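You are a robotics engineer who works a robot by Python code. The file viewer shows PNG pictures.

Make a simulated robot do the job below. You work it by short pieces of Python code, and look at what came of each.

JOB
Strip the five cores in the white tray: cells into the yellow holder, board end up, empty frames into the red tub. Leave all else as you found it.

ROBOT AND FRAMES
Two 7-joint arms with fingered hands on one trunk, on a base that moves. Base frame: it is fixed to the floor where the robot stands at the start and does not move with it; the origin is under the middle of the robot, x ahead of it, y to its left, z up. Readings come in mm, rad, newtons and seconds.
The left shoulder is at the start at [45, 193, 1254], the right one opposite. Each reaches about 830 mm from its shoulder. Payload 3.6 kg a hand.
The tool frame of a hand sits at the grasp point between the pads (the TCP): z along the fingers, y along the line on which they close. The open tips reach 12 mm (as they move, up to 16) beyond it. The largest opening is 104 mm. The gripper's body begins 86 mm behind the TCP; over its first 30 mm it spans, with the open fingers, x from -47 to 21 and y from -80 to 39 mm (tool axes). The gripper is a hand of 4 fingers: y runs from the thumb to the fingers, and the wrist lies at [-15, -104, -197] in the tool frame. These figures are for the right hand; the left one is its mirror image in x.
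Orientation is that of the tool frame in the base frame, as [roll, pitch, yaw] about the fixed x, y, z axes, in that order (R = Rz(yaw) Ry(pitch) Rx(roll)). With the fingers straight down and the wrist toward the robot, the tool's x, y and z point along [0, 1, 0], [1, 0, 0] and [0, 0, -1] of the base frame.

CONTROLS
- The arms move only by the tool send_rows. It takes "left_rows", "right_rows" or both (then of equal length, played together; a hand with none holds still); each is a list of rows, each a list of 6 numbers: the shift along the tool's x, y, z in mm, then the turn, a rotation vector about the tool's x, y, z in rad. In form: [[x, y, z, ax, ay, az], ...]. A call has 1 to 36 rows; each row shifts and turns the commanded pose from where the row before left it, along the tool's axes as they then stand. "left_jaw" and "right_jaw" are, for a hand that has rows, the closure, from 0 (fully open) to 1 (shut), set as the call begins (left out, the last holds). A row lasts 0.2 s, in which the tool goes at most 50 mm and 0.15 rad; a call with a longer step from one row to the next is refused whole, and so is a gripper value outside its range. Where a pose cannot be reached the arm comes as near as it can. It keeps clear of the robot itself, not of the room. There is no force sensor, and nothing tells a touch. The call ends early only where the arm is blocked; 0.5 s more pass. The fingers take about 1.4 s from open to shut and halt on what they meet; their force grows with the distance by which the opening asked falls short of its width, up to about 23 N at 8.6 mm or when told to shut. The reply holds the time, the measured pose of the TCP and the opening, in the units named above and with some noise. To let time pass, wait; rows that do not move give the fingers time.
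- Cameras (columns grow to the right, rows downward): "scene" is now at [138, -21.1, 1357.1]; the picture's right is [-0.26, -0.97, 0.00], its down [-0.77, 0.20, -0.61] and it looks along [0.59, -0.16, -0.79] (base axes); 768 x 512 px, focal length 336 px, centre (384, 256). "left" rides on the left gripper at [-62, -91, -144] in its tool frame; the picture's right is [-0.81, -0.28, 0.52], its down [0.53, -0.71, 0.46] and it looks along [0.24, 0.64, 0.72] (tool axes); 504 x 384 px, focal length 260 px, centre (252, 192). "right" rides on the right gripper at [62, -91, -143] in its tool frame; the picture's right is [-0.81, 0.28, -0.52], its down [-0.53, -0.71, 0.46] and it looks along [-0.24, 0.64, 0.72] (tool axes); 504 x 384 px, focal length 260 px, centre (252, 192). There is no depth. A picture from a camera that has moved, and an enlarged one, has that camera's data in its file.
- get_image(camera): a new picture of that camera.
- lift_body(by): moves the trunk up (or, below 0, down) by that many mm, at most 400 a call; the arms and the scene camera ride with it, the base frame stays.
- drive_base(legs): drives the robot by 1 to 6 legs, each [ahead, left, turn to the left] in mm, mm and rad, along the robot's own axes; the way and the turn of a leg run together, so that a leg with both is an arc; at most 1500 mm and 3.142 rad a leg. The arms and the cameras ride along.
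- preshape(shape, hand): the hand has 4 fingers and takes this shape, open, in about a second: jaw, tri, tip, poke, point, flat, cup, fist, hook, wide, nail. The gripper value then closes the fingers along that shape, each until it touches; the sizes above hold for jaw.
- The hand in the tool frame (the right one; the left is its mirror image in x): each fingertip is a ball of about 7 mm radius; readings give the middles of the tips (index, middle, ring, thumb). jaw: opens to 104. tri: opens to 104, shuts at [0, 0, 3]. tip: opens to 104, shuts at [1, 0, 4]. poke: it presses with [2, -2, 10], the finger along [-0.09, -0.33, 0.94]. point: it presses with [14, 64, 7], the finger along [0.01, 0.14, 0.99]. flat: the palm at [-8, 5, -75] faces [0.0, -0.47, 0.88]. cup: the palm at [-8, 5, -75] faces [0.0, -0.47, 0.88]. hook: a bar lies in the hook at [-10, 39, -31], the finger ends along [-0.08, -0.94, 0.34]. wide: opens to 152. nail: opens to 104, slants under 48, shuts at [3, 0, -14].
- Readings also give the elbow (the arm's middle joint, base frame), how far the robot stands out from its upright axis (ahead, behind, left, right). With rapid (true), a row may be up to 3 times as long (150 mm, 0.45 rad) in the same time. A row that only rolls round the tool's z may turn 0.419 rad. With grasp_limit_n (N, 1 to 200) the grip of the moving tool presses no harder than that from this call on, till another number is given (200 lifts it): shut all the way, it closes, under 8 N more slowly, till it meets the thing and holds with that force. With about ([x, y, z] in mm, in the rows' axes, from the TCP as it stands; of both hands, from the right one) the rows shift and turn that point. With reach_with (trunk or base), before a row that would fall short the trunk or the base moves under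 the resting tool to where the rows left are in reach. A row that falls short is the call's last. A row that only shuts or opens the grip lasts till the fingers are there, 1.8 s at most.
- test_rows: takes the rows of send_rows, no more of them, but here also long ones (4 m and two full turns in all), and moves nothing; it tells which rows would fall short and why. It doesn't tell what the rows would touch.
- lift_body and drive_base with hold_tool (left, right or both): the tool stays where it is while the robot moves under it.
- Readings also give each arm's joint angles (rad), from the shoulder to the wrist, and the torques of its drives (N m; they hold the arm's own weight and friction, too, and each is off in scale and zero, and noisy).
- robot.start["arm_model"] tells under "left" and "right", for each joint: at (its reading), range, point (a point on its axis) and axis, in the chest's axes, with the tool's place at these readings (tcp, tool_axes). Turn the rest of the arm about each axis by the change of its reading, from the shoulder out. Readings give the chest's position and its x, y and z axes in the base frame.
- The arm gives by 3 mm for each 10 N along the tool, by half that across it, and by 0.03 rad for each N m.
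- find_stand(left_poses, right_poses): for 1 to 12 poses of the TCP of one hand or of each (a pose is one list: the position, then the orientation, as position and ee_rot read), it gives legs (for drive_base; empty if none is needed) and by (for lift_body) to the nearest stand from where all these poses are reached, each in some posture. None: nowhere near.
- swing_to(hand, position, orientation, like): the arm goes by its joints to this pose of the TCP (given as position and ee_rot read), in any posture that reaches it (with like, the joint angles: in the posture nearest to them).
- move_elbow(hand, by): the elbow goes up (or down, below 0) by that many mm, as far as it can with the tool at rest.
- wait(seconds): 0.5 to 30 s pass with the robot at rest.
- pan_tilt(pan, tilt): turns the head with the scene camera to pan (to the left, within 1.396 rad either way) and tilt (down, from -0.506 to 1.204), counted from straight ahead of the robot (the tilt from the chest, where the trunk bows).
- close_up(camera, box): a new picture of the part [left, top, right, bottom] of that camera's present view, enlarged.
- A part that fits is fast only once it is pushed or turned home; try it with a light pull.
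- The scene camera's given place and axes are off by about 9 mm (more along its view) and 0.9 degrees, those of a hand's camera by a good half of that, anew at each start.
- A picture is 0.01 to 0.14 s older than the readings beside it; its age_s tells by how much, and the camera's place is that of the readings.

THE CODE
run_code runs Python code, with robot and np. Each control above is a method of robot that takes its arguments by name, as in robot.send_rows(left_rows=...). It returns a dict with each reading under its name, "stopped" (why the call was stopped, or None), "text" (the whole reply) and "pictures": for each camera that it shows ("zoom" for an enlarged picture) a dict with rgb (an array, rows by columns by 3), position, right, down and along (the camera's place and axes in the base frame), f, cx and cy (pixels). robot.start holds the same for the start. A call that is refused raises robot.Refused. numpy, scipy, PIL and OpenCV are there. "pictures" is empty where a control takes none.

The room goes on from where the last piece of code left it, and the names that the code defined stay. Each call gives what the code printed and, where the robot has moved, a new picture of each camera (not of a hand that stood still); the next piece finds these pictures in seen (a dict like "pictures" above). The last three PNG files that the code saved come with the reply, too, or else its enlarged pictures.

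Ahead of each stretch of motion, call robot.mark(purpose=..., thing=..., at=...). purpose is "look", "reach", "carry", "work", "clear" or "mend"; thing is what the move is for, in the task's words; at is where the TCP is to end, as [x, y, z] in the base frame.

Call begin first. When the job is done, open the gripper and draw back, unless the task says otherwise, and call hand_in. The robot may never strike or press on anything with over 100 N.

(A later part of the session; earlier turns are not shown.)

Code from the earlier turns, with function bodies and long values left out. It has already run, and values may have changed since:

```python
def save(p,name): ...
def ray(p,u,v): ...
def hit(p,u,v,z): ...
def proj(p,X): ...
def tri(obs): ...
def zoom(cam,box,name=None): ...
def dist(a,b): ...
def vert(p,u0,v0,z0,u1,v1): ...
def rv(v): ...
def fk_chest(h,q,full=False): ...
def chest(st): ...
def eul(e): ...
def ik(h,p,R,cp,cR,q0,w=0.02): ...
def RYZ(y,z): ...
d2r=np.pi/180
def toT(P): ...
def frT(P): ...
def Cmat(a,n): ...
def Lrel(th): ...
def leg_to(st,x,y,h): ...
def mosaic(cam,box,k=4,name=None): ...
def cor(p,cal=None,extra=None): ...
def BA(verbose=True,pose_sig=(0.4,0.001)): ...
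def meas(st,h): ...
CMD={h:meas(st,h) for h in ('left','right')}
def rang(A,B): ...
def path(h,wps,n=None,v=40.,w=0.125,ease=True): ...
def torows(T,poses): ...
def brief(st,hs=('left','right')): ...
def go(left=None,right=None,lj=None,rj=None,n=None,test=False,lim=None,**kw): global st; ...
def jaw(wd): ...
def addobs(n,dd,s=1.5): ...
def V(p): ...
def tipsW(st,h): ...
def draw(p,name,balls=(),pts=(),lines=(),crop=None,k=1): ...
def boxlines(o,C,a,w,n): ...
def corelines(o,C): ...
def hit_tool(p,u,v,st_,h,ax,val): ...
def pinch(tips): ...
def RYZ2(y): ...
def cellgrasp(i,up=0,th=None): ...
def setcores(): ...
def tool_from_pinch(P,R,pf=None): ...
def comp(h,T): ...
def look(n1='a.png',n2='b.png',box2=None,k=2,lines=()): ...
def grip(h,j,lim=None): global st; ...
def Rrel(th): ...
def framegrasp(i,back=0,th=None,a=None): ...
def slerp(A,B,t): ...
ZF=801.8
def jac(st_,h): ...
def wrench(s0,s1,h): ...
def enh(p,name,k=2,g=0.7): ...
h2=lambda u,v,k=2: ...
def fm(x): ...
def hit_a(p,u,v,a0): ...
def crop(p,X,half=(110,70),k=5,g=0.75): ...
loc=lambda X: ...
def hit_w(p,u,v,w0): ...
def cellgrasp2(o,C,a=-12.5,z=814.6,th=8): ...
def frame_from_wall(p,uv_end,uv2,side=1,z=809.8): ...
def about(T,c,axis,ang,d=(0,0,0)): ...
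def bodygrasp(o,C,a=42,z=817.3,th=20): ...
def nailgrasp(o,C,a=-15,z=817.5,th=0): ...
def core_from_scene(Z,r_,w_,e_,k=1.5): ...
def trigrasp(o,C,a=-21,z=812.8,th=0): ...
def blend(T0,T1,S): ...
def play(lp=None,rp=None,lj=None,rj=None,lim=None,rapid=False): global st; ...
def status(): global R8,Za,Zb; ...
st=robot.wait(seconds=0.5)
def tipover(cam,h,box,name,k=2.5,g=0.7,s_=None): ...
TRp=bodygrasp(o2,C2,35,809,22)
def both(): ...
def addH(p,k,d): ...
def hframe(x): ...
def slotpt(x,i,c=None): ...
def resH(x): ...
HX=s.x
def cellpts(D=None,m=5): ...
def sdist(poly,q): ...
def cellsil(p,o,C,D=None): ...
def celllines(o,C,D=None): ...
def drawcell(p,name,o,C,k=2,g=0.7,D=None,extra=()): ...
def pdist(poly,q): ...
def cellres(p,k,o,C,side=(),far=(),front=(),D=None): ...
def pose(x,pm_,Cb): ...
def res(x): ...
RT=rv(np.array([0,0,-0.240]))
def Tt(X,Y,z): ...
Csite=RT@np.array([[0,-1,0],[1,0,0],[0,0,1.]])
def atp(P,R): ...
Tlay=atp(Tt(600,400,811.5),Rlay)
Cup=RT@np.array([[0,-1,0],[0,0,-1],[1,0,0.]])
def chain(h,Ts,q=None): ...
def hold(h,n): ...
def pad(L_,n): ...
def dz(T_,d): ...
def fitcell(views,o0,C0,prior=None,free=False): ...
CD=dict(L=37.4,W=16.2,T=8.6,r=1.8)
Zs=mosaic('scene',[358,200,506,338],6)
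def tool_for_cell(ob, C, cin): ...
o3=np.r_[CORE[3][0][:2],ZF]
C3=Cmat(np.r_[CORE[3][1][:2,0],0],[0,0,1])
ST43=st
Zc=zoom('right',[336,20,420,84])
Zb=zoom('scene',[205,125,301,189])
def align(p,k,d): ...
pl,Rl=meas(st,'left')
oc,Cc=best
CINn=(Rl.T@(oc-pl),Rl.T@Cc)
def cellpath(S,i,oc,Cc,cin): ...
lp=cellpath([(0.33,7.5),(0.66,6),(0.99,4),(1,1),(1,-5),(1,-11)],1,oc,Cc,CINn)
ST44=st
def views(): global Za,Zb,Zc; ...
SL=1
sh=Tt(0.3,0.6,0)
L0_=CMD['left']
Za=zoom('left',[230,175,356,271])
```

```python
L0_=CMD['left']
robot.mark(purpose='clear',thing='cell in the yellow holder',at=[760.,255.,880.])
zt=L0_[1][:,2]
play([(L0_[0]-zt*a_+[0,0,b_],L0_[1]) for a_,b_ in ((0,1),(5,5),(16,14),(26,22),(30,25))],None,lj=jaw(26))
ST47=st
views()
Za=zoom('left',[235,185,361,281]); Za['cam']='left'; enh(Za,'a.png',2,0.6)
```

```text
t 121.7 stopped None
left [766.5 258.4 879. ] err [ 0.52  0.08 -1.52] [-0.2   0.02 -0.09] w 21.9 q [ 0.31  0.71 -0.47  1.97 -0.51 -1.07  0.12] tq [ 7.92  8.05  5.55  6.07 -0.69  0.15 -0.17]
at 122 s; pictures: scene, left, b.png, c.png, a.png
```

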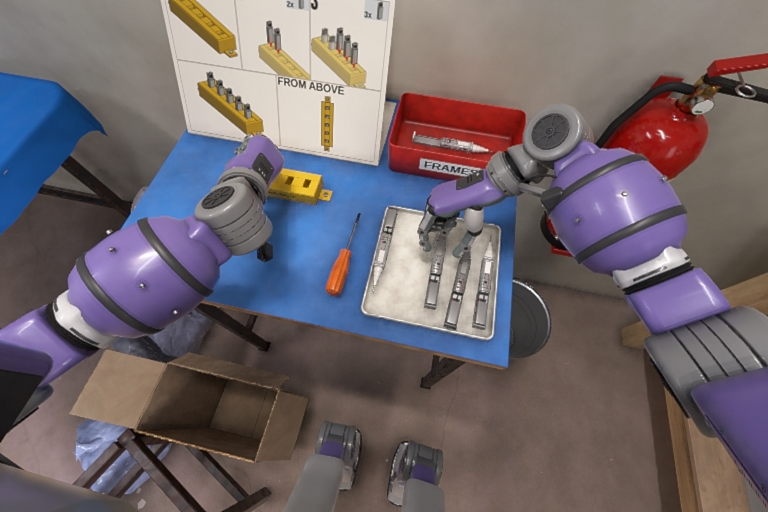

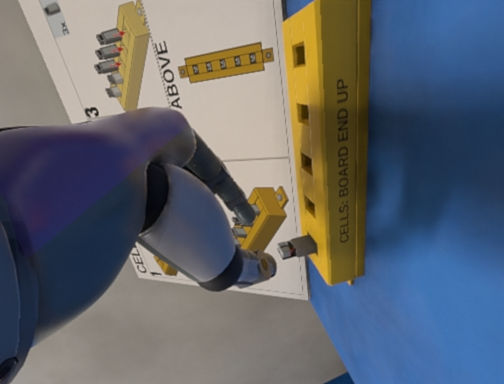

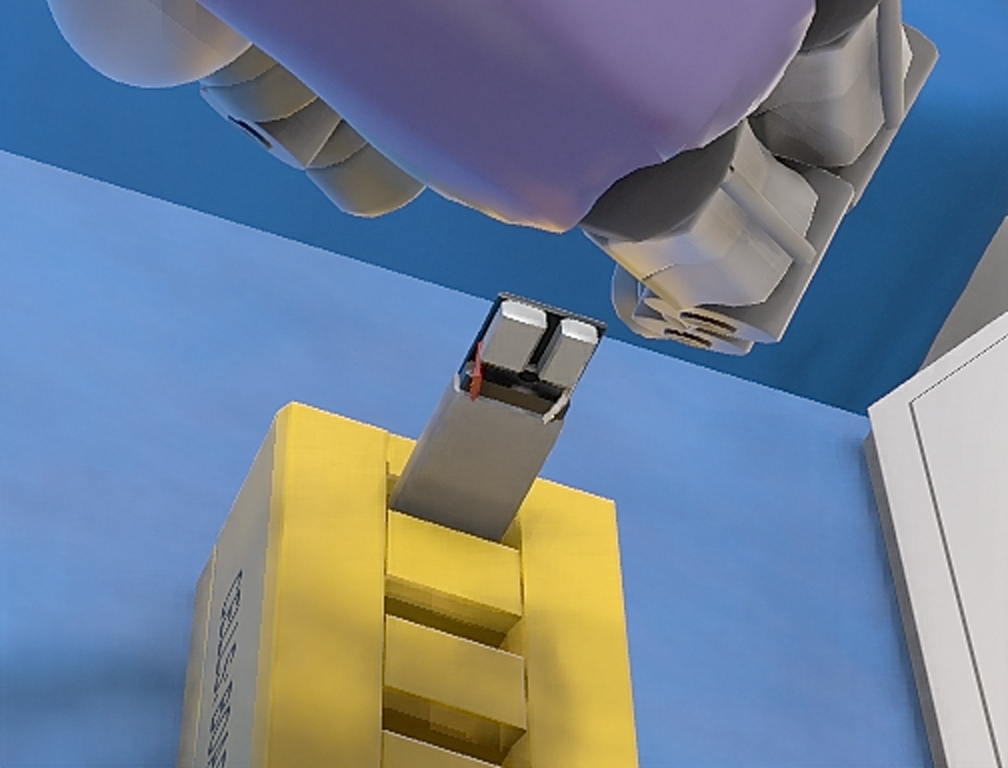

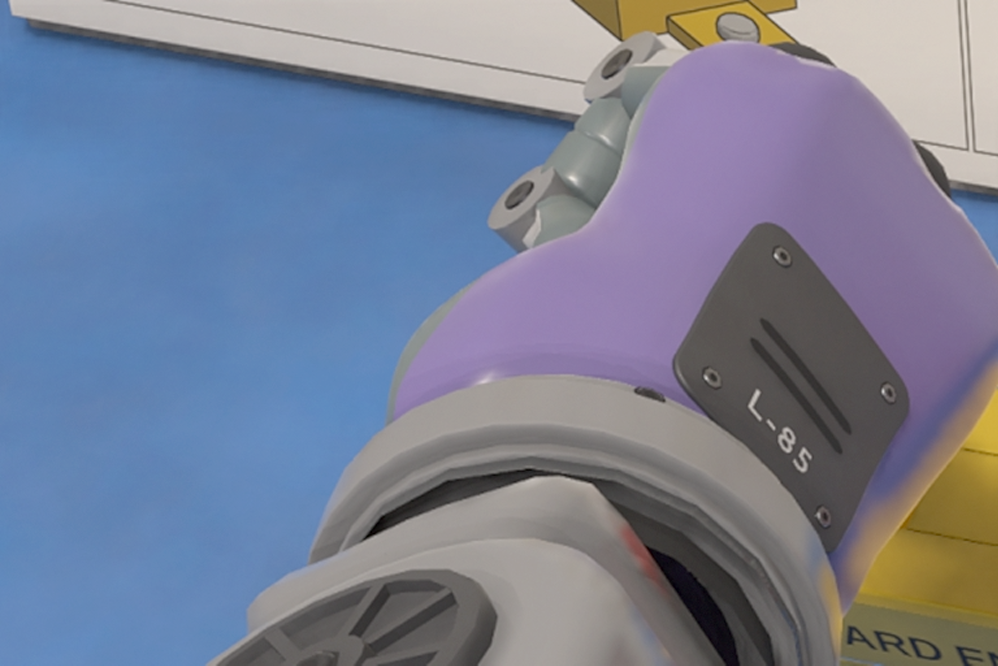

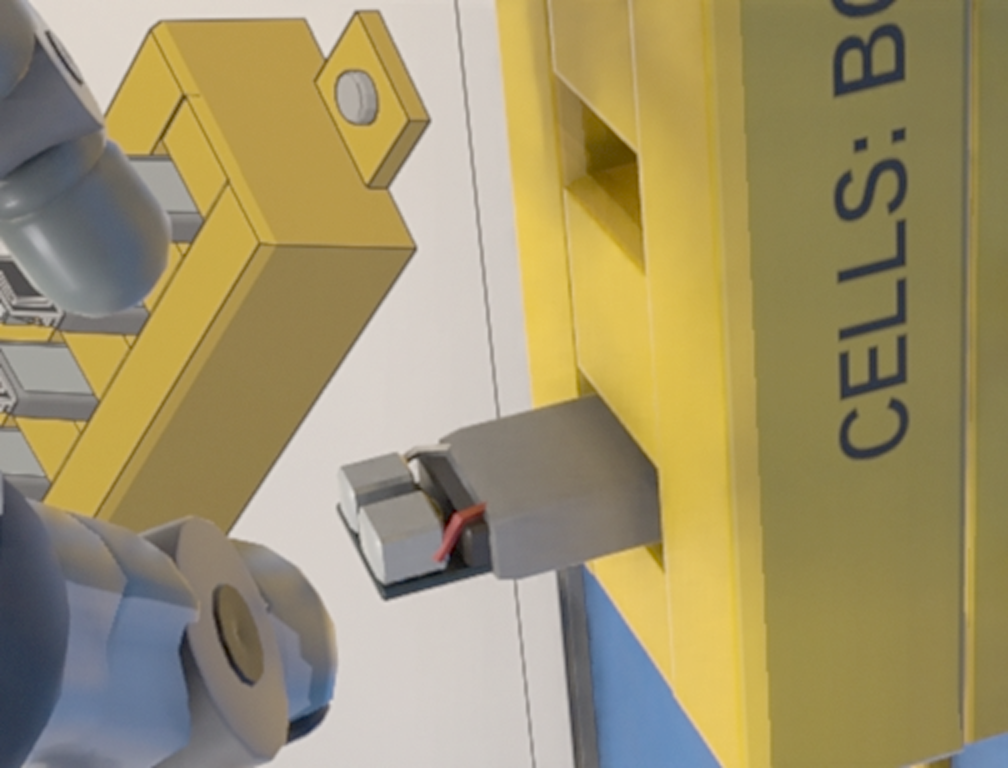

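```python
Ea=dict(side=[(470,428),(590,396),(520,577),(650,545)],front=[(443,441),(465,478),(490,520),(495,560)])
Ec=dict(side=[(450,385),(400,490),(560,435),(505,535)],front=[(457,385),(470,394),(510,406),(550,418)])
Zc2=align(Zc,2,{(2,'NL'):(387,574),(2,'FL'):(522,615),(2,'NR'):(386,614),(2,'FR'):(524,658),(1,'NR'):(388,510),(1,'FR'):(520,550)})
Za2=align(Za,2,{(2,'FL'):(566,187),(2,'FR'):(553,72),(2,'NR'):(637,152),(2,'NL'):(646,272),(1,'FR'):(578,365),(1,'NR'):(659,468),(1,'NL'):(664,572)})
oc,Cc=fitcell([(Za2,2,Ea,.2),(Zc2,2,Ec,.25)],slotpt(HX,1)+[0,0,21],Cup)
print('top of body',(oc-Cc[:,0]*7)[2],'bottom',(oc-Cc[:,0]*(7+CD['L']))[2], RT.T@(oc-slotpt(HX,1)))
def hit_plane(p,u,v,P,n):
    o,d=ray(V(p),u,v); return o+d*((P-o)@n)/(d@n)
Pn_=Tt(671.5,400,820)
for uv in [(735,400),(750,400),(968,400)]: print(uv,toT(hit_plane(Za2,*h2(*uv),Pn_,RT[:,0])).round(1))
drawcell(Za2,'a.png',oc,Cc)
Zk=mosaic('scene',[185,60,275,145],6); enh(Zk,'b.png',2,1.0)
Zk2=mosaic('right',[415,20,504,105],6); enh(Zk2,'c.png',2,1.0)
```

```text
right offset mm [0.74 2.66] sd [0.13 0.12]
left offset mm [0.96 0.92] sd [0.13 0.27]
shift [ 0.2 -0.  -0.4] rot [ 0.4  3.1 -1.3] [] rms 2.13
top of body 845.7942526103737 bottom 808.4583034534568 [ 0.04  0.43 21.2 ]
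(735, 400) [671.1 439.4 831.6]
(750, 400) [671.1 439.8 830.3]
(968, 400) [671.1 445.5 810.6]
at 122 s; pictures: a.png, b.png, c.png
```

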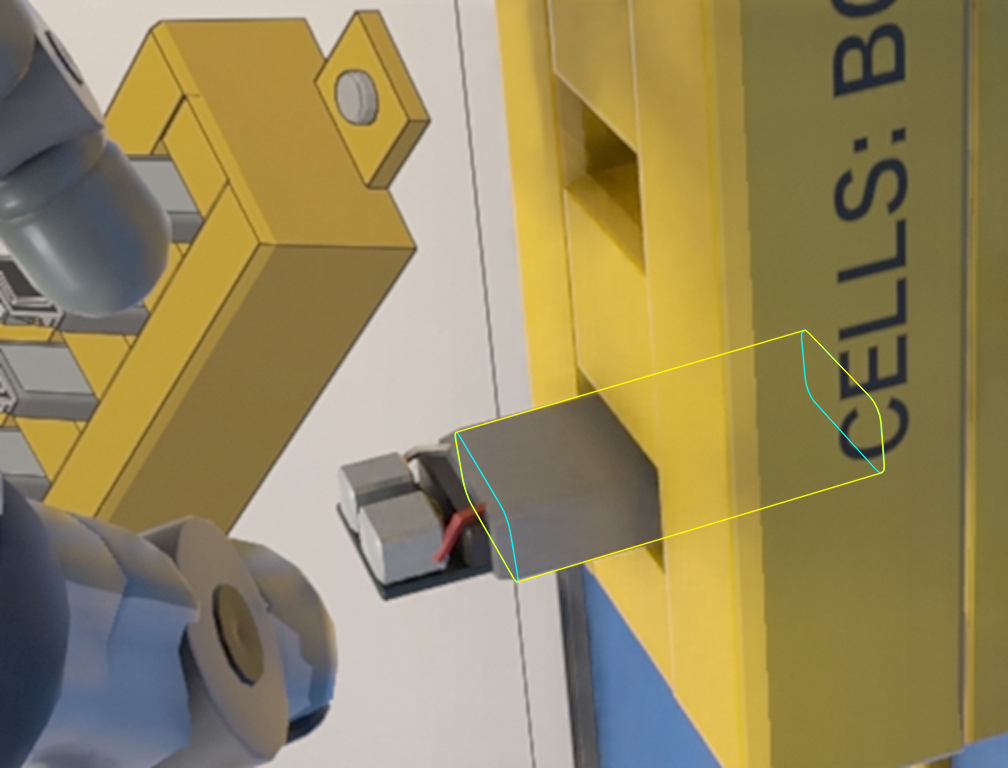

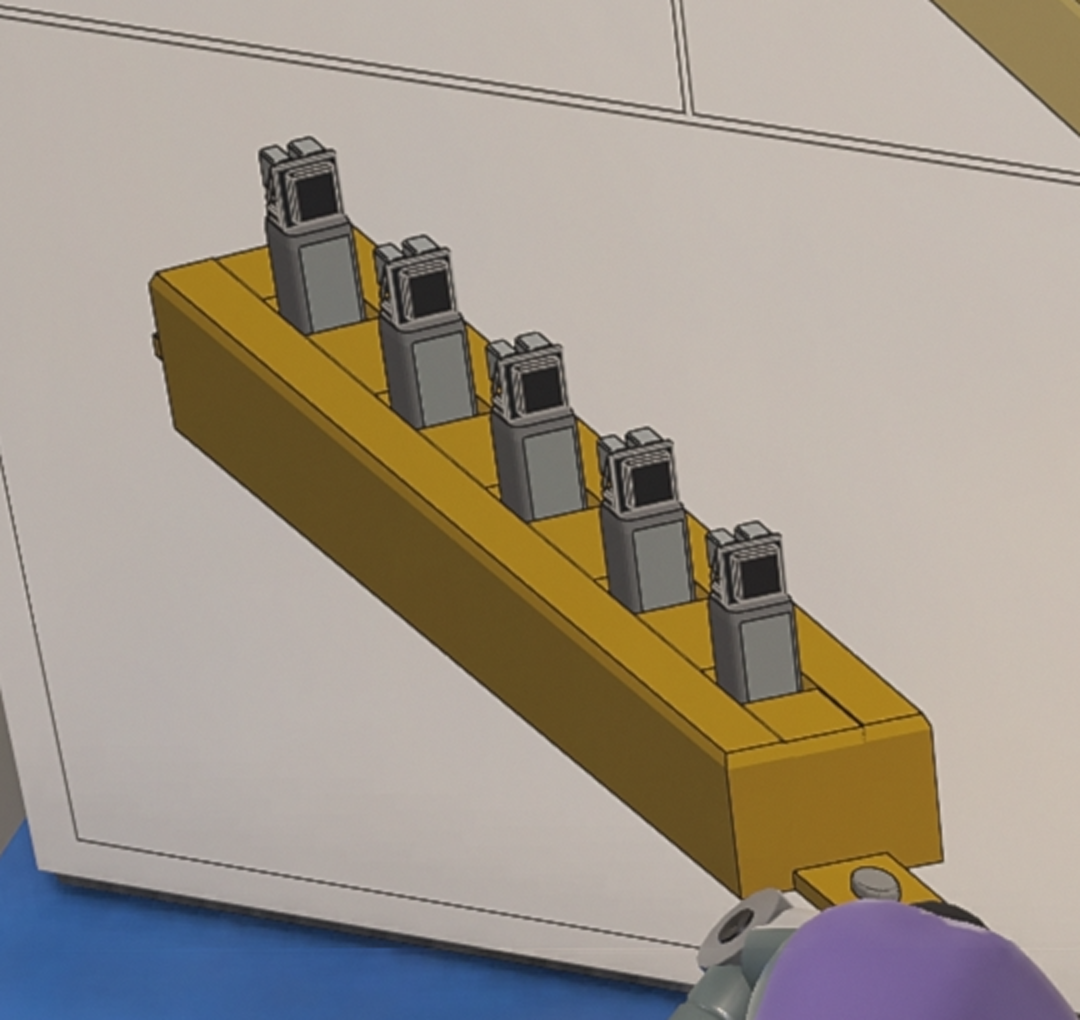

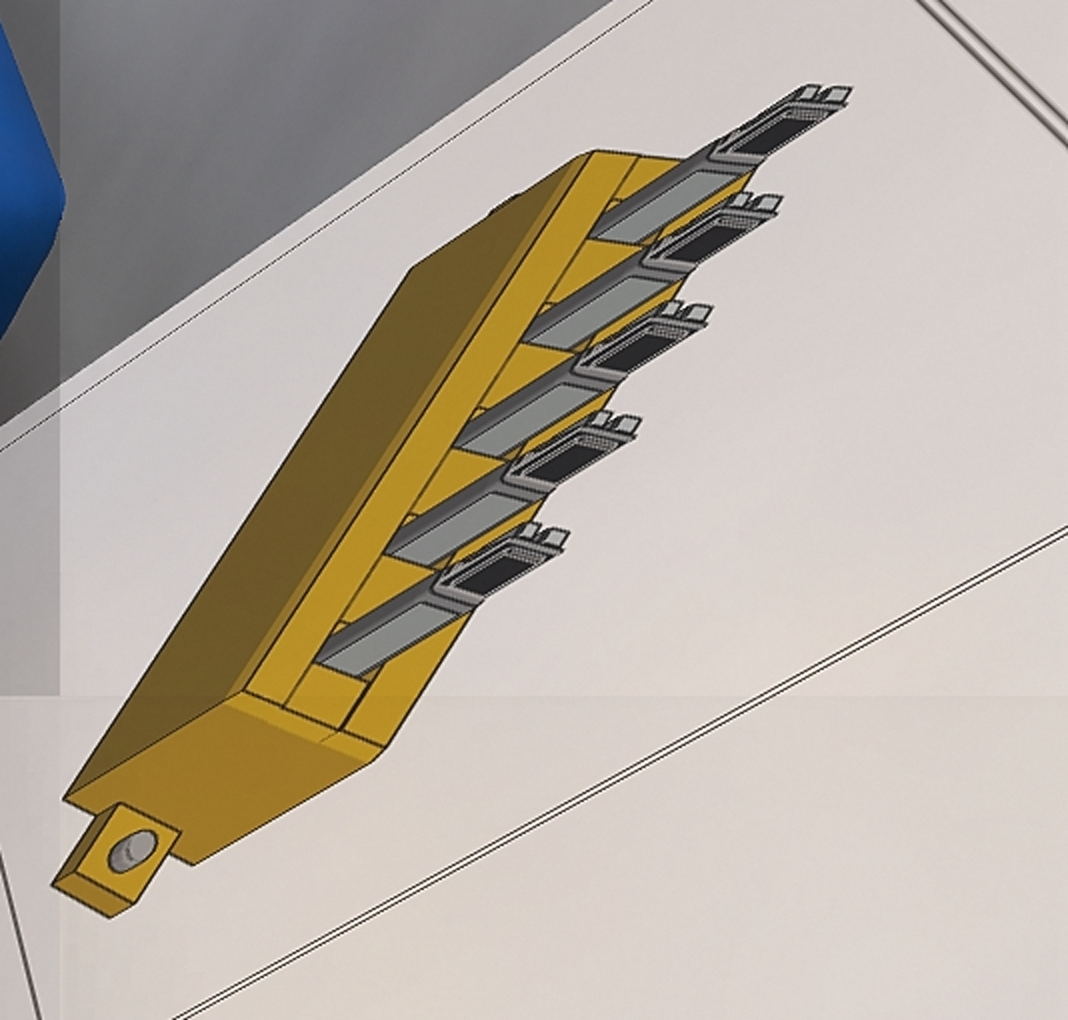

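```python
Zr=zoom('right',[132,195,258,291]); Zr['cam']='right'
Ls=[]
o_=np.r_[o3[:2],815.2]
for w_ in (-8,0,8): Ls.append((o_+C3@[-45,w_,0],o_+C3@[0,w_,0]))
Ls.append((o_+C3@[0,-8,0],o_+C3@[0,8,0])); Ls.append((o_+C3@[9,0,3.3],o_+C3@[75,0,3.3])); Ls.append((o_+C3@[-50,-10,2.5],o_+C3@[-50,10,2.5]))
draw(Zr,'a.png',lines=Ls,k=2.5)
```

```text
at 122 s; pictures: a.png
```

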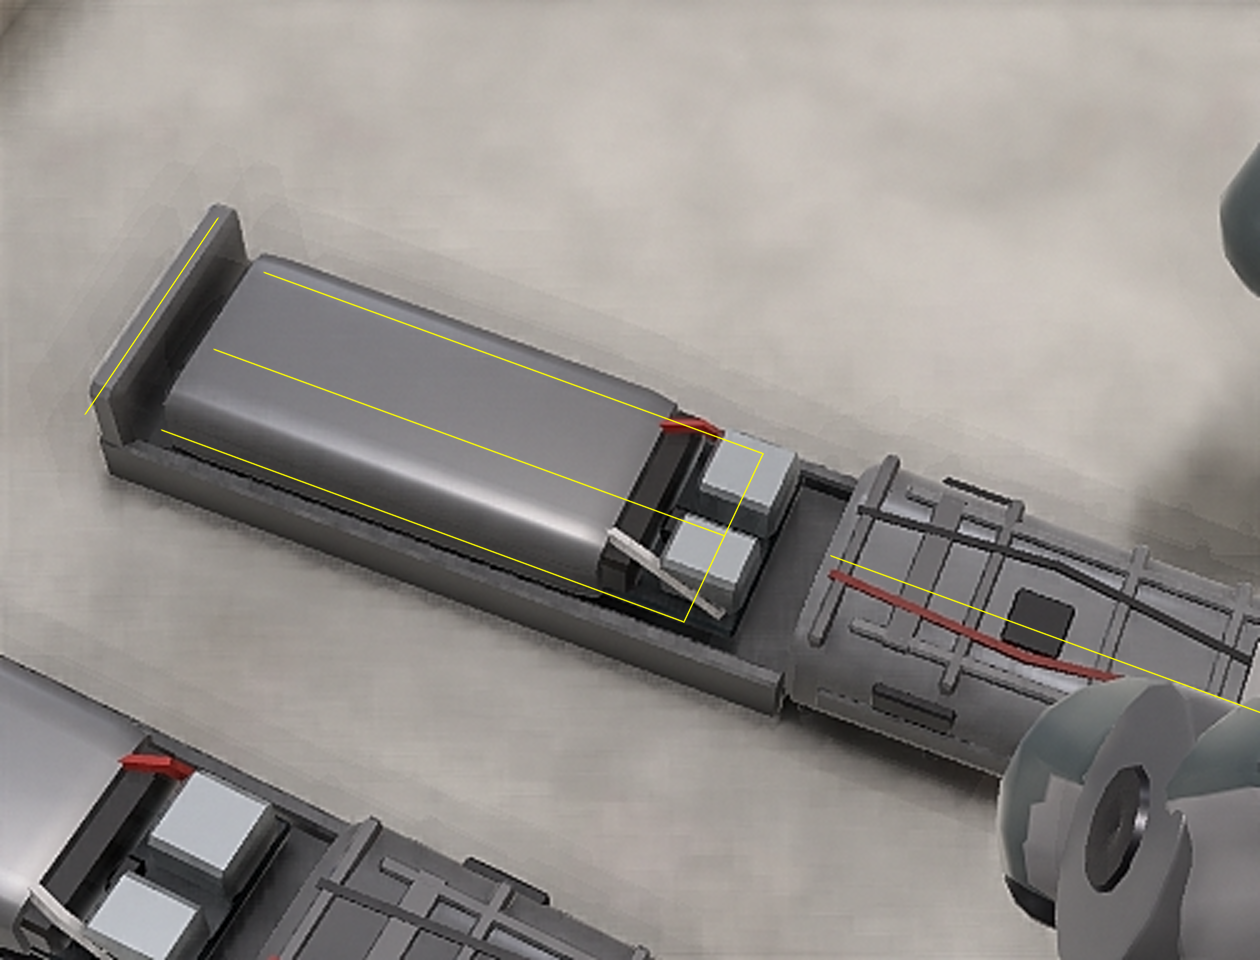

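```python
for cam in ('right','left','scene'):
    P_=[];A_=[]
    for i in range(6):
        r=robot.get_image(camera=cam); p=r['pictures'][cam]; P_.append(p['position']); A_.append(np.r_[p['along'],p['right']])
    print(cam,np.std(P_,0).round(2),(np.std(A_,0)/d2r).round(3), r.get('clock'))
print(r.keys())
```

```text
right [0. 0. 0.] [0. 0. 0. 0. 0. 0.] None
left [0. 0. 0.] [0. 0. 0. 0. 0. 0.] None
scene [0. 0. 0.] [0. 0. 0. 0. 0. 0.] None
dict_keys(['stopped', 'text', 'taken', 'pictures'])
at 122 s; pictures: none, as the robot has not moved
```

```python
def core_from(Z,k,red,white,pL,pR):
    f=lambda uv,z:hit(V(Z),*h2(*uv,k),z)
    m=(f(red,815.2)+f(white,815.2))/2; a_,b_=f(pL,817.8),f(pR,817.8); e=(a_+b_)/2
    C=Cmat(np.r_[(m-e)[:2],0],[0,0,1]); print(m.round(1),np.degrees(np.arctan2(C[1,0],C[0,0])).round(1),'len',np.linalg.norm((m-e)[:2]).round(1),'plate',np.linalg.norm(a_-b_).round(1)); return np.r_[m[:2],ZF],C
oa,Ca=core_from(Zr,2.5,(746,468),(708,553),(226,207),(99,388))
ob_,Cb_=core_from(Zs,1.6,(719,743),(764,751),(640,998),(755,1019))
o4,C4=core_from(Zs,1.6,(931,921),(976,934),(834,1184),(951,1216))
o5,C5=core_from(Zs,1.6,(1184,925),(1230,934),(1114,1190),(1232,1216))
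o3=(2*oa+ob_)/3; C3=slerp(Ca,Cb_,0.4)
TLg=cellgrasp2(o3,C3,-3,814.4,-20); TLh=dz(TLg,16)
L0_=CMD['left']
w1=(Tt(640,340,900),slerp(L0_[1],TLh[1],0.35)); w2=(TLh[0]+Tt(-5,50,45),slerp(L0_[1],TLh[1],0.85))
lp,rowsL=path('left',[w1,w2,TLh],v=45,w=0.14); print(len(lp),rang(L0_[1],TLh[1]))
print(robot.test_rows(left_rows=rowsL)['text'])
```

```text
[565.4 -73.7 815.2] -13.3 len 49.4 plate 18.8
[566.1 -74.6 815.2] -14.2 len 50.1 plate 19.5
[ 531.9 -108.   815.2] -19.0 len 50.5 plate 19.5
[ 530.7 -151.6  815.2] -16.1 len 49.9 plate 19.4
12 1.3465746931604754
every row is in reach
left fingertips at the last pose, as now bent (base frame): [[558.0, -94.0, 830.0], [554.0, -68.0, 881.0], [569.0, -67.0, 894.0], [568.0, -54.0, 830.0]]
at 122 s; pictures: scene
```

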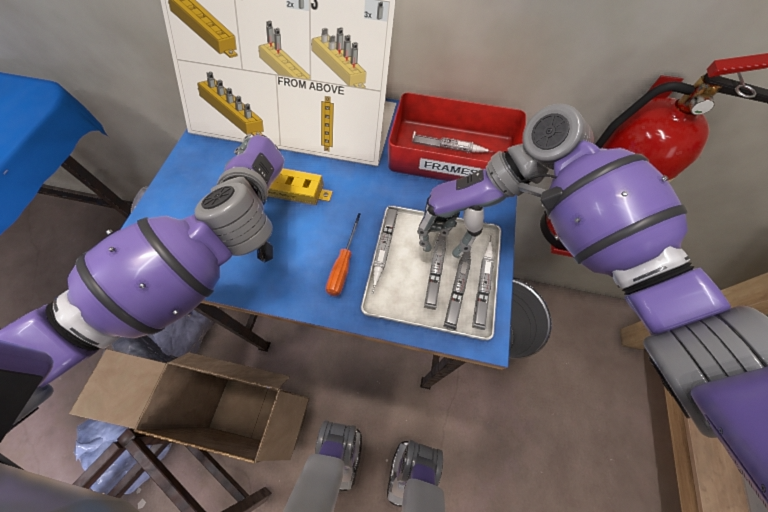

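```python
def approach(o,C,via,zc=816.4,dw=0.5,n=None):
    global TLg,TRp
    TLg=cellgrasp2(o+C[:,1]*dw,C,-3,zc,-20); TLh=dz(TLg,22); L0_=CMD['left']
    wps=[(p_,slerp(L0_[1],TLg[1],s_)) for p_,s_ in via]+[(TLh[0]+C@np.array([-5,45,40]),slerp(L0_[1],TLg[1],0.88)),TLh]
    lp,_=path('left',wps,v=45,w=0.14,ease=True)
    lp=lp[:-1]+[dz(TLg,19),dz(TLg,8),dz(TLg,1.5),TLg]
    TRp=bodygrasp(o,C,35,828.8,22)
    return lp
lp=approach(o3,C3,[(Tt(640,340,900),0.35)])
rp=pad(hold('right',3)+blend(CMD['right'],comp('right',TRp),[(0.2,0.1),(0.5,0.35),(0.8,0.65),(1,0.9),(1,1)]),len(lp))
print(len(lp),np.abs(np.array(torows(CMD['left'],lp))).max(0).round(2))
robot.mark(purpose='reach',thing='cell of core 3 (left) and its frame (right)',at=[float(x) for x in TLg[0]])
play(lp,rp,lj=jaw(23),rj=jaw(4))
OO,CC=o3,C3; REF=st
def both():
    print('L',((tipsW(st,'left')[[0,3]]-OO)@CC).round(1).tolist(),np.array(st['left_fingertips'])[[0,3]].tolist(),'F',wrench(REF,st,'left')[0].round(1))
    print('R',((tipsW(st,'right')[[0,3]]-OO)@CC).round(1).tolist(),np.array(st['right_fingertips'])[[0,3]].tolist(),'F',wrench(REF,st,'right')[0].round(1))
def lv(name='a.png'):
    global Za
    Za=zoom('left',[215,175,355,281]); Za['cam']='left'; enh(Za,name,2,0.7)
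def rvw(name='b.png'):
    global Zr
    Zr=zoom('right',[185,195,311,291]); Zr['cam']='right'; enh(Zr,name,2,0.7)
both(); lv(); rvw()
```

```text
15 [30.62 37.1  27.7   0.08  0.07  0.09]
t 125.0 stopped None
left [562.2 -73.9 818.9] err [ 0.75 -1.06 -2.12] [ 0.02 -0.46  0.04] w 19.6 q [ 0.67  0.5  -0.99  1.98  0.64 -0.98 -0.66] tq [ 8.55  0.31  4.98  6.41  0.14  0.67 -0.16]
right [602.6 -82.2 832.2] err [2.22 0.94 0.71] [-0.09 -0.15  0.03] w 5.7 q [ 0.97  0.34 -0.77  1.3   1.38 -1.52 -0.88] tq [10.09  1.02  4.69  3.64  0.47  0.   -0.04]
L [[-2.3, -19.6, 12.8], [-2.4, 18.0, 14.2]] [[-0.3, 18.8, 4.9], [-0.3, -18.8, 2.6]] F [0. 0. 0.]
R [[35.0, 9.6, 26.6], [37.3, -9.9, 28.4]] [[1.2, 8.9, 4.6], [-0.3, -10.6, 2.1]] F [0. 0. 0.]
at 125 s; pictures: scene, right, left, a.png, b.png
```

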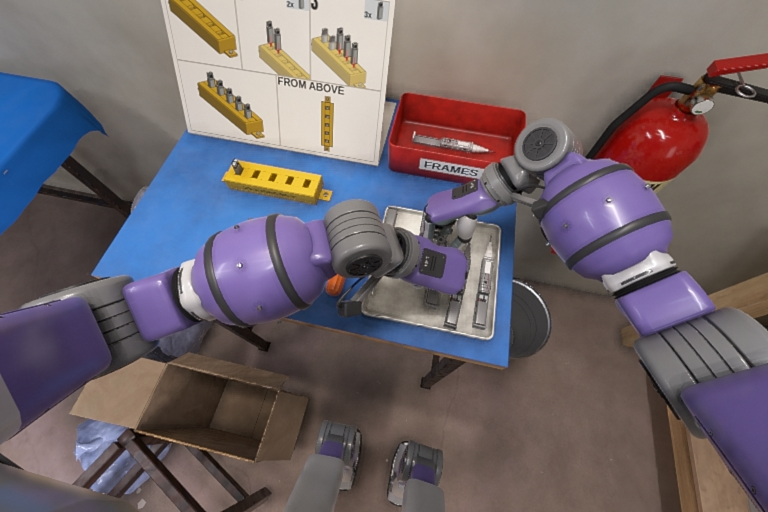

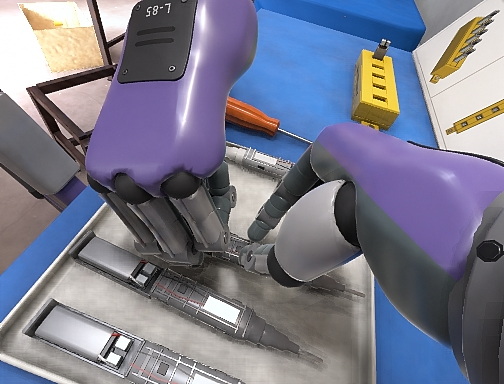

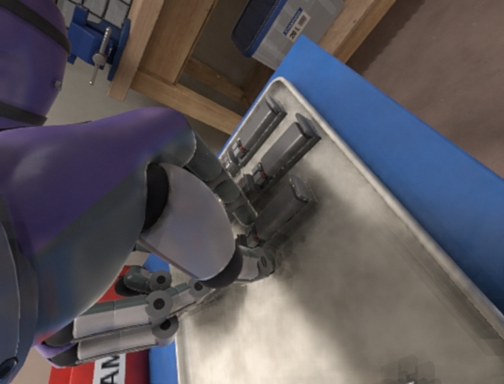

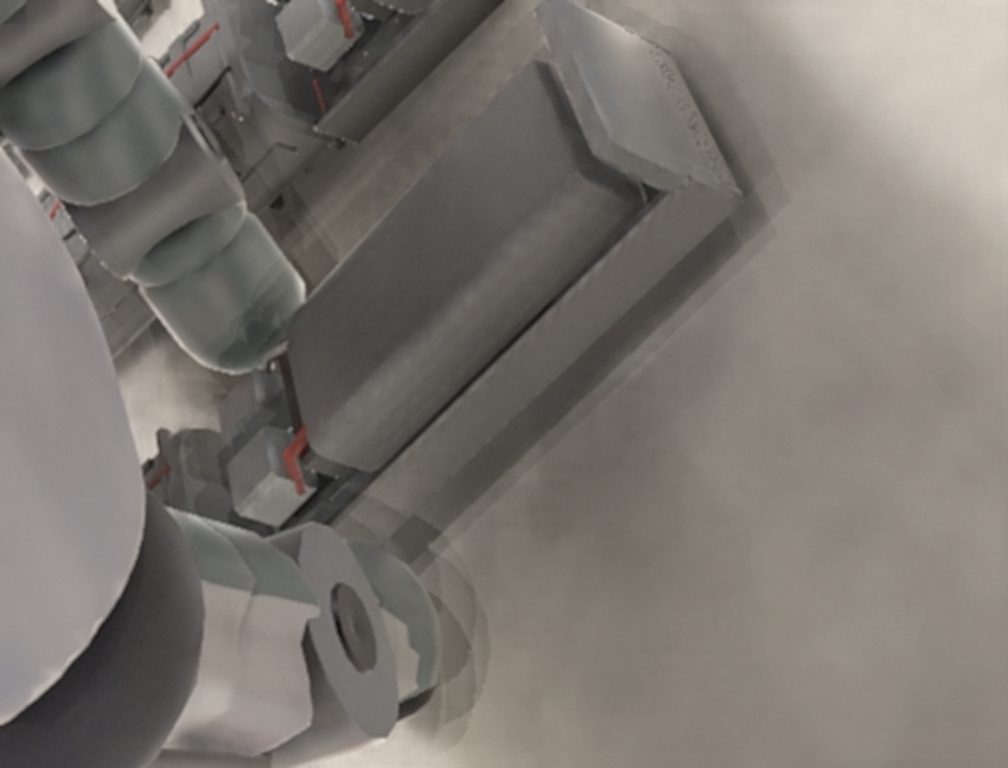

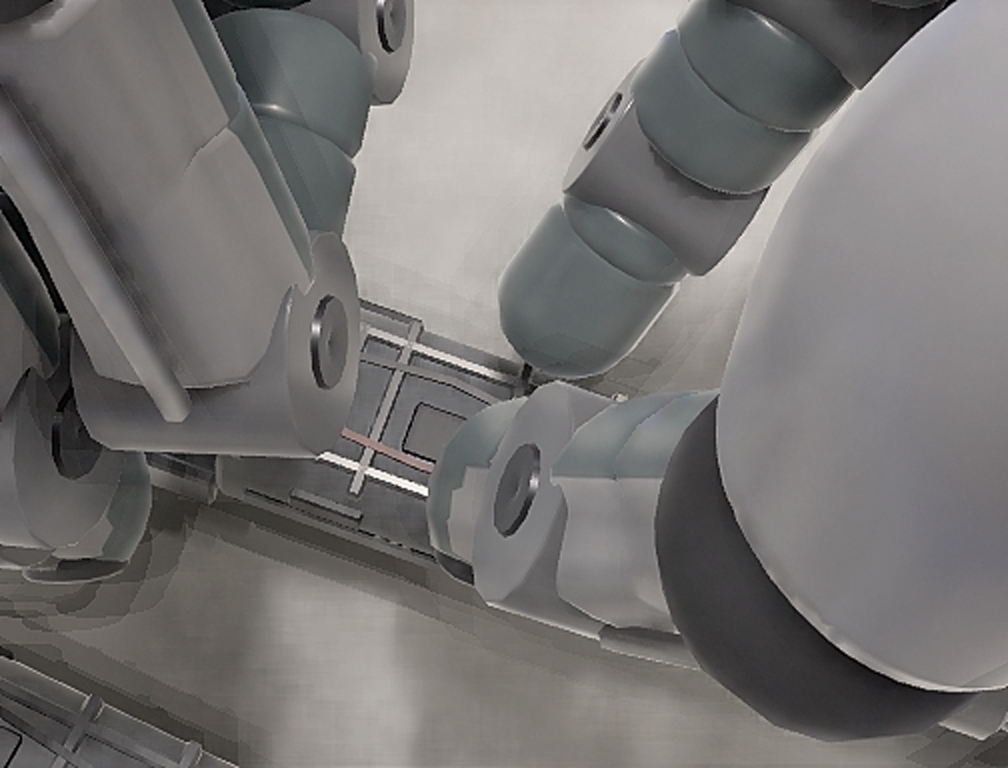

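```python
Ea=dict(side=[(305,305),(420,178),(530,68)],far=[(537,61),(560,105),(585,165),(610,190)],front=[(288,345),(298,395),(310,440),(335,465),(365,472)])
oc,Cc=fitcell([(Za,2,Ea,.2)],np.r_[o3[:2],810.9],C3,prior=lambda o,C:np.r_[(o[2]-810.9)/.2,C[2,0]/.005,C[2,1]/.02])
print(((tipsW(st,'left')[[0,3]]-oc)@Cc).round(1),((tipsW(st,'right')[[0,3]]-oc)@Cc).round(1))
drawcell(Za,'a.png',oc,Cc,extra=[(t+[0,0,-7],t+[0,0,7]) for t in tipsW(st,'left')[[0,3]]])
```

```text
shift [ 1.  -1.7  0.6] rot [ 1.8 -0.6  0.7] [] rms 1.85
[[ -3.5 -17.8   3.7]
 [ -3.1  19.9   4. ]] [[34.3 11.4 16.2]
 [36.4 -8.  18.5]]
at 125 s; pictures: a.png
```

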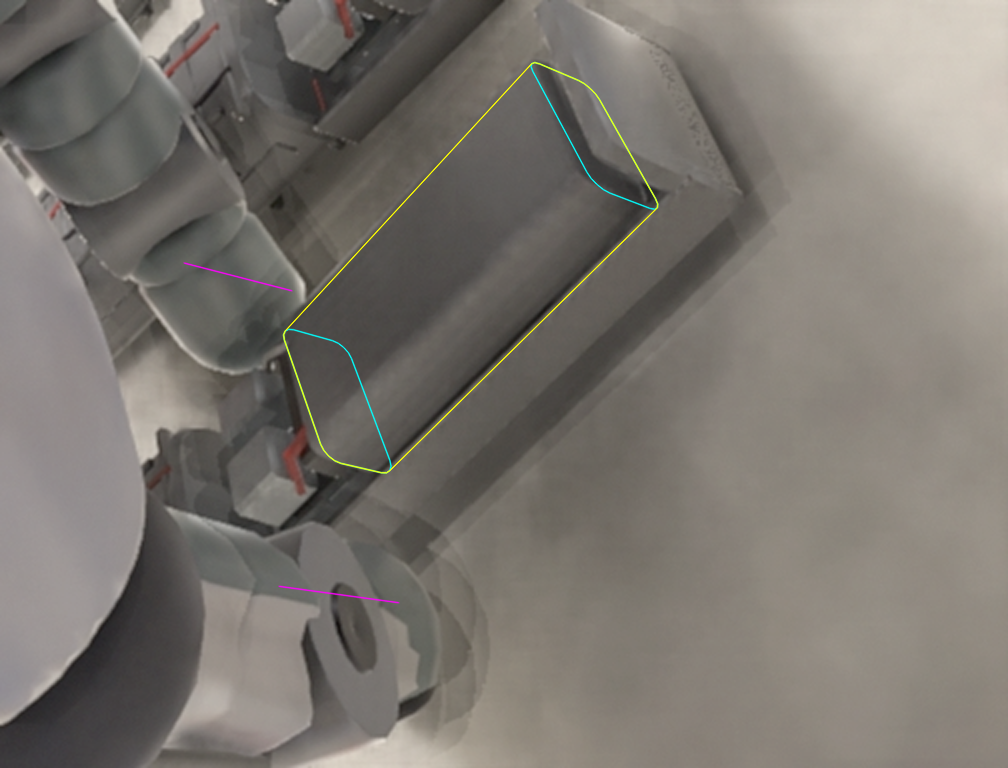

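```python
robot.mark(purpose='work',thing='pull the cell out of core 3',at=[562.,-75.,830.])
L1_=(CMD['left'][0]+C3@np.array([0,-1.5,-1.2]),CMD['left'][1]); R0_=(CMD['right'][0]+C3@np.array([-1.5,-1,0]),CMD['right'][1])
rp=[dz(R0_,-d) for d in (1,2,5,10,15,18.5,18.5)]
play([L1_]*7,rp,lj=1.0,lim=200)
RP0=R0_
both(); lv('a.png')
play([dz(CMD['left'],9)],None)
both(); lv('b.png'); rvw('c.png')
```

```text
t 126.9 stopped None
left [562.  -75.7 817.8] err [ 0.91 -1.4  -2.02] [-0.08 -0.61  0.19] w 9.3 q [ 0.67  0.5  -0.99  1.97  0.64 -0.97 -0.66] tq [ 7.54  0.55  3.41  6.84  0.8   0.28 -0.03]
right [601.7 -80.7 829.2] err [ 3.01  3.06 16.21] [ 0.91 -0.33  0.19] w 5.0 q [ 0.97  0.33 -0.77  1.28  1.39 -1.51 -0.9 ] tq [ 2.16  7.26 -3.55 -1.51 -3.66  1.81 -0.69]
L [[-2.7, -13.6, 12.2], [-1.7, 11.5, 13.0]] [[-0.8, 11.0, 4.0], [0.2, -14.1, 3.0]] F [ 3.6 -1.5 -0.6]
R [[32.9, 6.6, 25.1], [36.2, -10.1, 25.2]] [[2.5, 4.6, 3.6], [-0.4, -12.1, 2.0]] F [-4.7 -2.4 31.5]
t 127.7 stopped None
left [562.  -74.4 825.6] err [ 0.91 -0.1  -3.22] [ 0.   -0.51  0.04] w 9.2 q [ 0.68  0.5  -0.98  2.    0.64 -1.   -0.65] tq [ 9.29 -0.33  4.65  6.08  0.37  0.48 -0.15]
L [[-5.2, -12.8, 19.2], [-2.0, 12.8, 20.8]] [[-3.1, 11.5, 4.0], [0.2, -14.1, 3.0]] F [ 0.7 -0.2  0.2]
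R [[35.6, 2.2, 25.9], [35.2, -9.0, 25.4]] [[2.9, 1.2, 1.7], [3.1, -10.0, 2.3]] F [-0.5 -4.4 28.1]
at 128 s; pictures: scene, right, left, a.png, b.png, c.png
```

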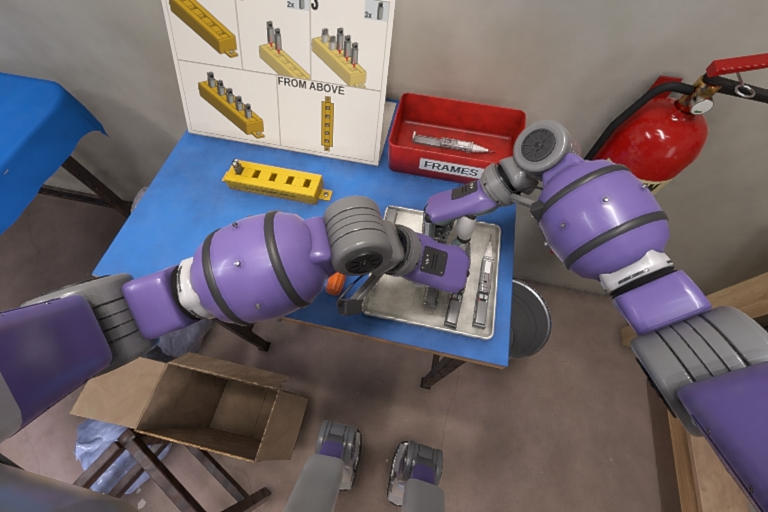

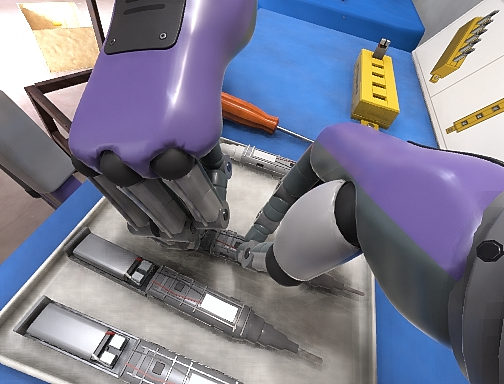

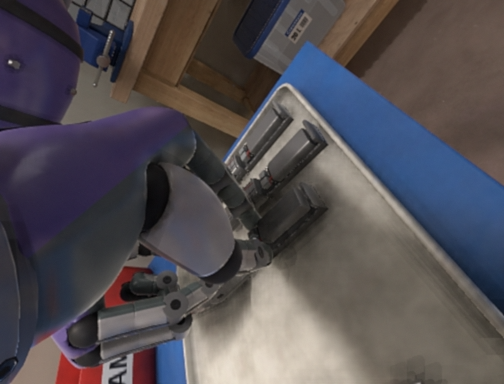

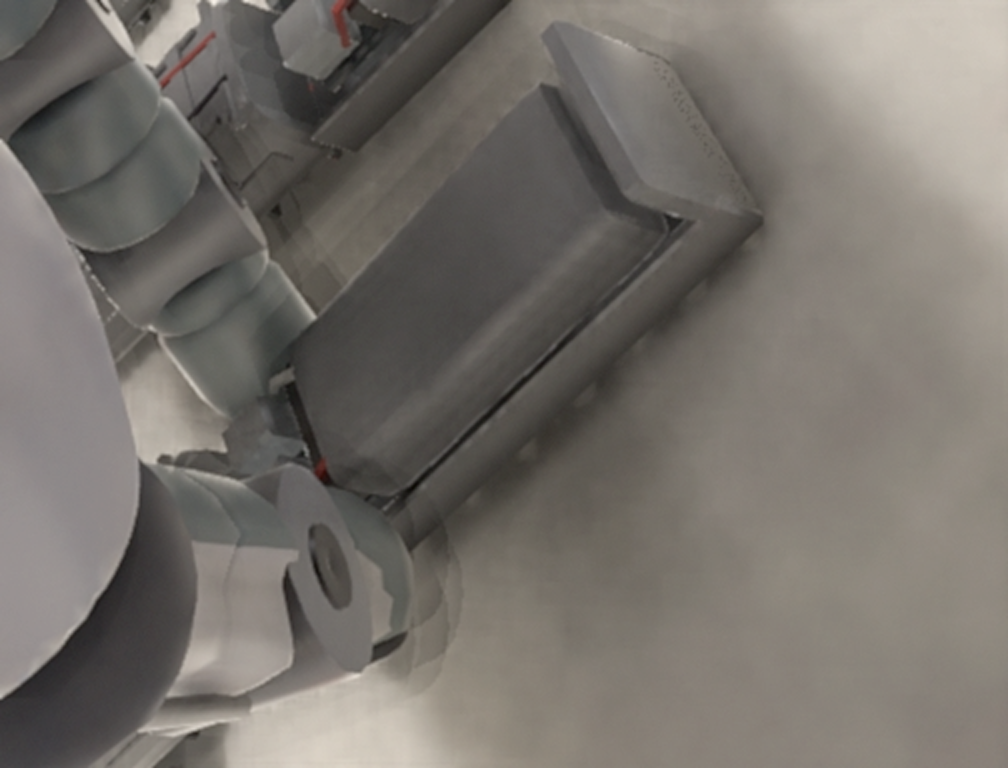

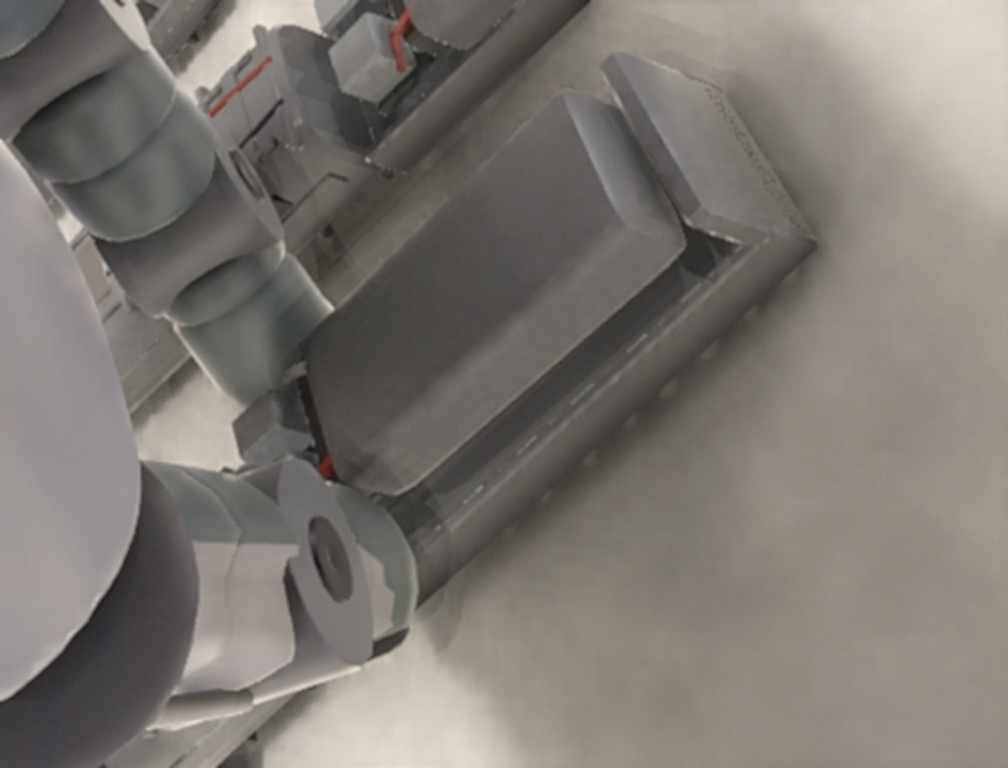

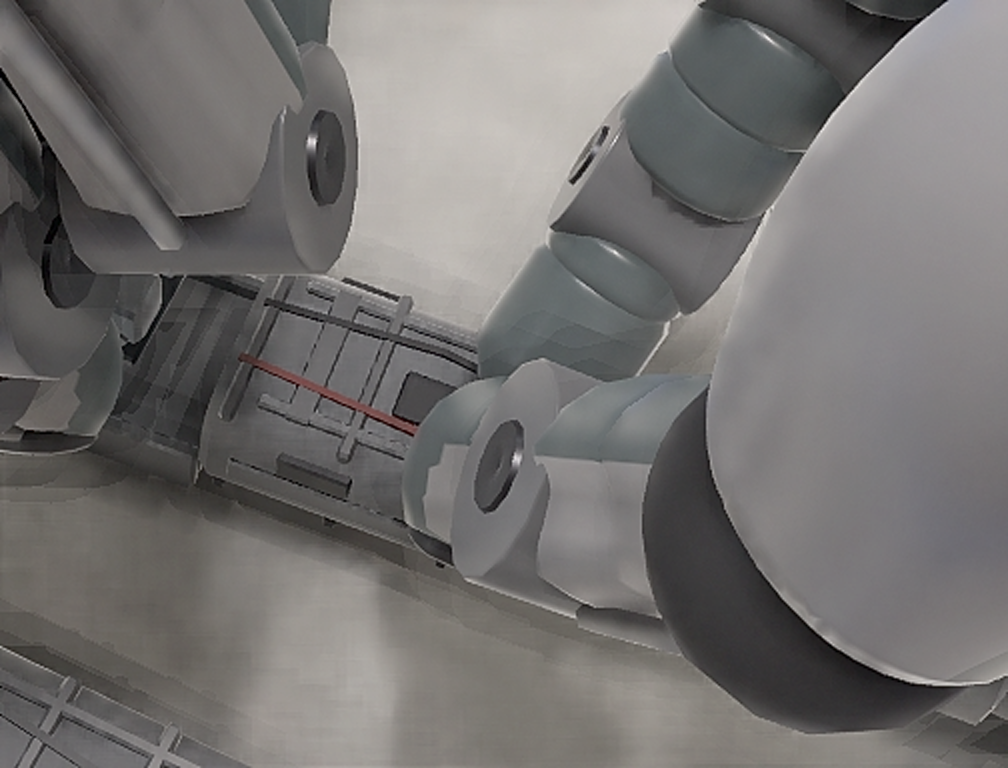

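```python
def inhand(Z,k,E,C0):
    pm=tipsW(st,'left')[[0,3]].mean(0); pl,Rl=meas(st,'left')
    oc,Cc=fitcell([(Z,k,E,.2)],pm+C0@np.array([2.5,0,-4]),C0,prior=lambda o,C:np.r_[(C[:,1]@(pm-o))/.4,(C[:,2]@(pm-o)-4)/1.0,(C[:,2]@C0[:,1])/.06])
    print('pinch in cell',(Cc.T@(pm-oc)).round(1)); return oc,Cc,(Rl.T@(oc-pl),Rl.T@Cc)
Ea=dict(side=[(325,320),(450,205),(560,98),(670,265),(540,375),(415,484)],far=[(567,92),(600,102),(625,130),(660,190),(683,235),(680,252),(595,160),(625,222),(655,240)],front=[(308,360),(318,410),(335,460),(365,485)])
oc,Cc,CIN=inhand(Za,2,Ea,C3)
def carry_to_site(CIN,C,Y=400,X=600,zc=812.6):
    global Tlay
    Rlay=Csite@CIN[1].T; Tlay=atp(Tt(X,Y,zc),Rlay); L0_=CMD['left']
    w0=(L0_[0]+C@np.array([-2,3,22]),slerp(L0_[1],Rlay,0.02))
    w1=(L0_[0]+C@np.array([-6,50,52]),slerp(L0_[1],Rlay,0.18))
    w2=(Tt(565,290,880),slerp(L0_[1],Rlay,0.68))
    lp,_=path('left',[w0,w1,w2,dz(Tlay,22)],v=44,w=0.138)
    return lp[:-1]+[dz(Tlay,18),dz(Tlay,7),dz(Tlay,1.5),Tlay]
lp=carry_to_site(CIN,C3)
rp=pad([dz(CMD['right'],d) for d in (0,5,11,16,17)],len(lp))
print(len(lp),np.abs(np.array(torows(CMD['left'],lp))).max(0).round(2))
robot.mark(purpose='carry',thing='cell of core 3 (to the table by the holder, to grip it for standing up)',at=[float(x) for x in Tlay[0]])
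play(lp,rp,lj=1.0,lim=10)
both(); print(tipsW(st,'left')[[0,3]].round(1))
def tv(name='b.png',box=(400,215,496,320)):
    global Zb
    Zb=zoom('scene',box); Zb['cam']='scene'; enh(Zb,name,1.4,0.7)
def sv(name='c.png',X=None):
    global Zc
    r=robot.get_image(camera='right')['pictures']['right']; r['cam']='right'; u=proj(V(r),tipsW(st,'left')[[0,3]].mean(0) if X is None else X)
    x0=np.clip(u[0]-42,0,420); y0=np.clip(u[1]-32,0,320)
    Zc=zoom('right',[x0,y0,x0+84,y0+64]); Zc['cam']='right'; enh(Zc,name,2,0.7)
lv(); tv(); sv()
```

```text
shift [-0.3 -1.   1.1] rot [ 0.2 -0.8 -2.7] [] rms 1.0
pinch in cell [-2.3  0.9  2.9]
17 [24.67 28.08 22.74  0.04  0.    0.12]
t 131.4 stopped None
left [677.7 244.4 814. ] err [ 0.11 -0.47 -1.61] [-0.04 -0.06 -0.24] w 9.8 q [ 0.16  0.65 -0.27  2.08 -0.06 -1.24  0.5 ] tq [ 6.54  7.57  4.95  5.87 -0.57  0.42 -0.19]
right [599.9 -83.5 831. ] err [1.21 0.26 1.01] [ 0.09 -0.14 -0.03] w 3.0 q [ 0.96  0.34 -0.77  1.31  1.38 -1.52 -0.88] tq [ 9.63  0.72  4.21  3.57  0.3   0.22 -0.06]
L [[46.1, 336.5, 8.2], [18.7, 336.0, 8.7]] [[-1.1, 12.2, 4.2], [-0.6, -15.1, 3.1]] F [-1.1 -3.6  0.2]
R [[33.7, 7.4, 26.6], [34.2, -11.8, 25.9]] [[0.7, 8.6, 3.1], [0.0, -10.6, 3.5]] F [-0.5 -1.   1.9]
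[[689.8 242.2 810. ]
 [663.1 248.1 810.5]]
at 131 s; pictures: scene, right, left, a.png, b.png, c.png
```

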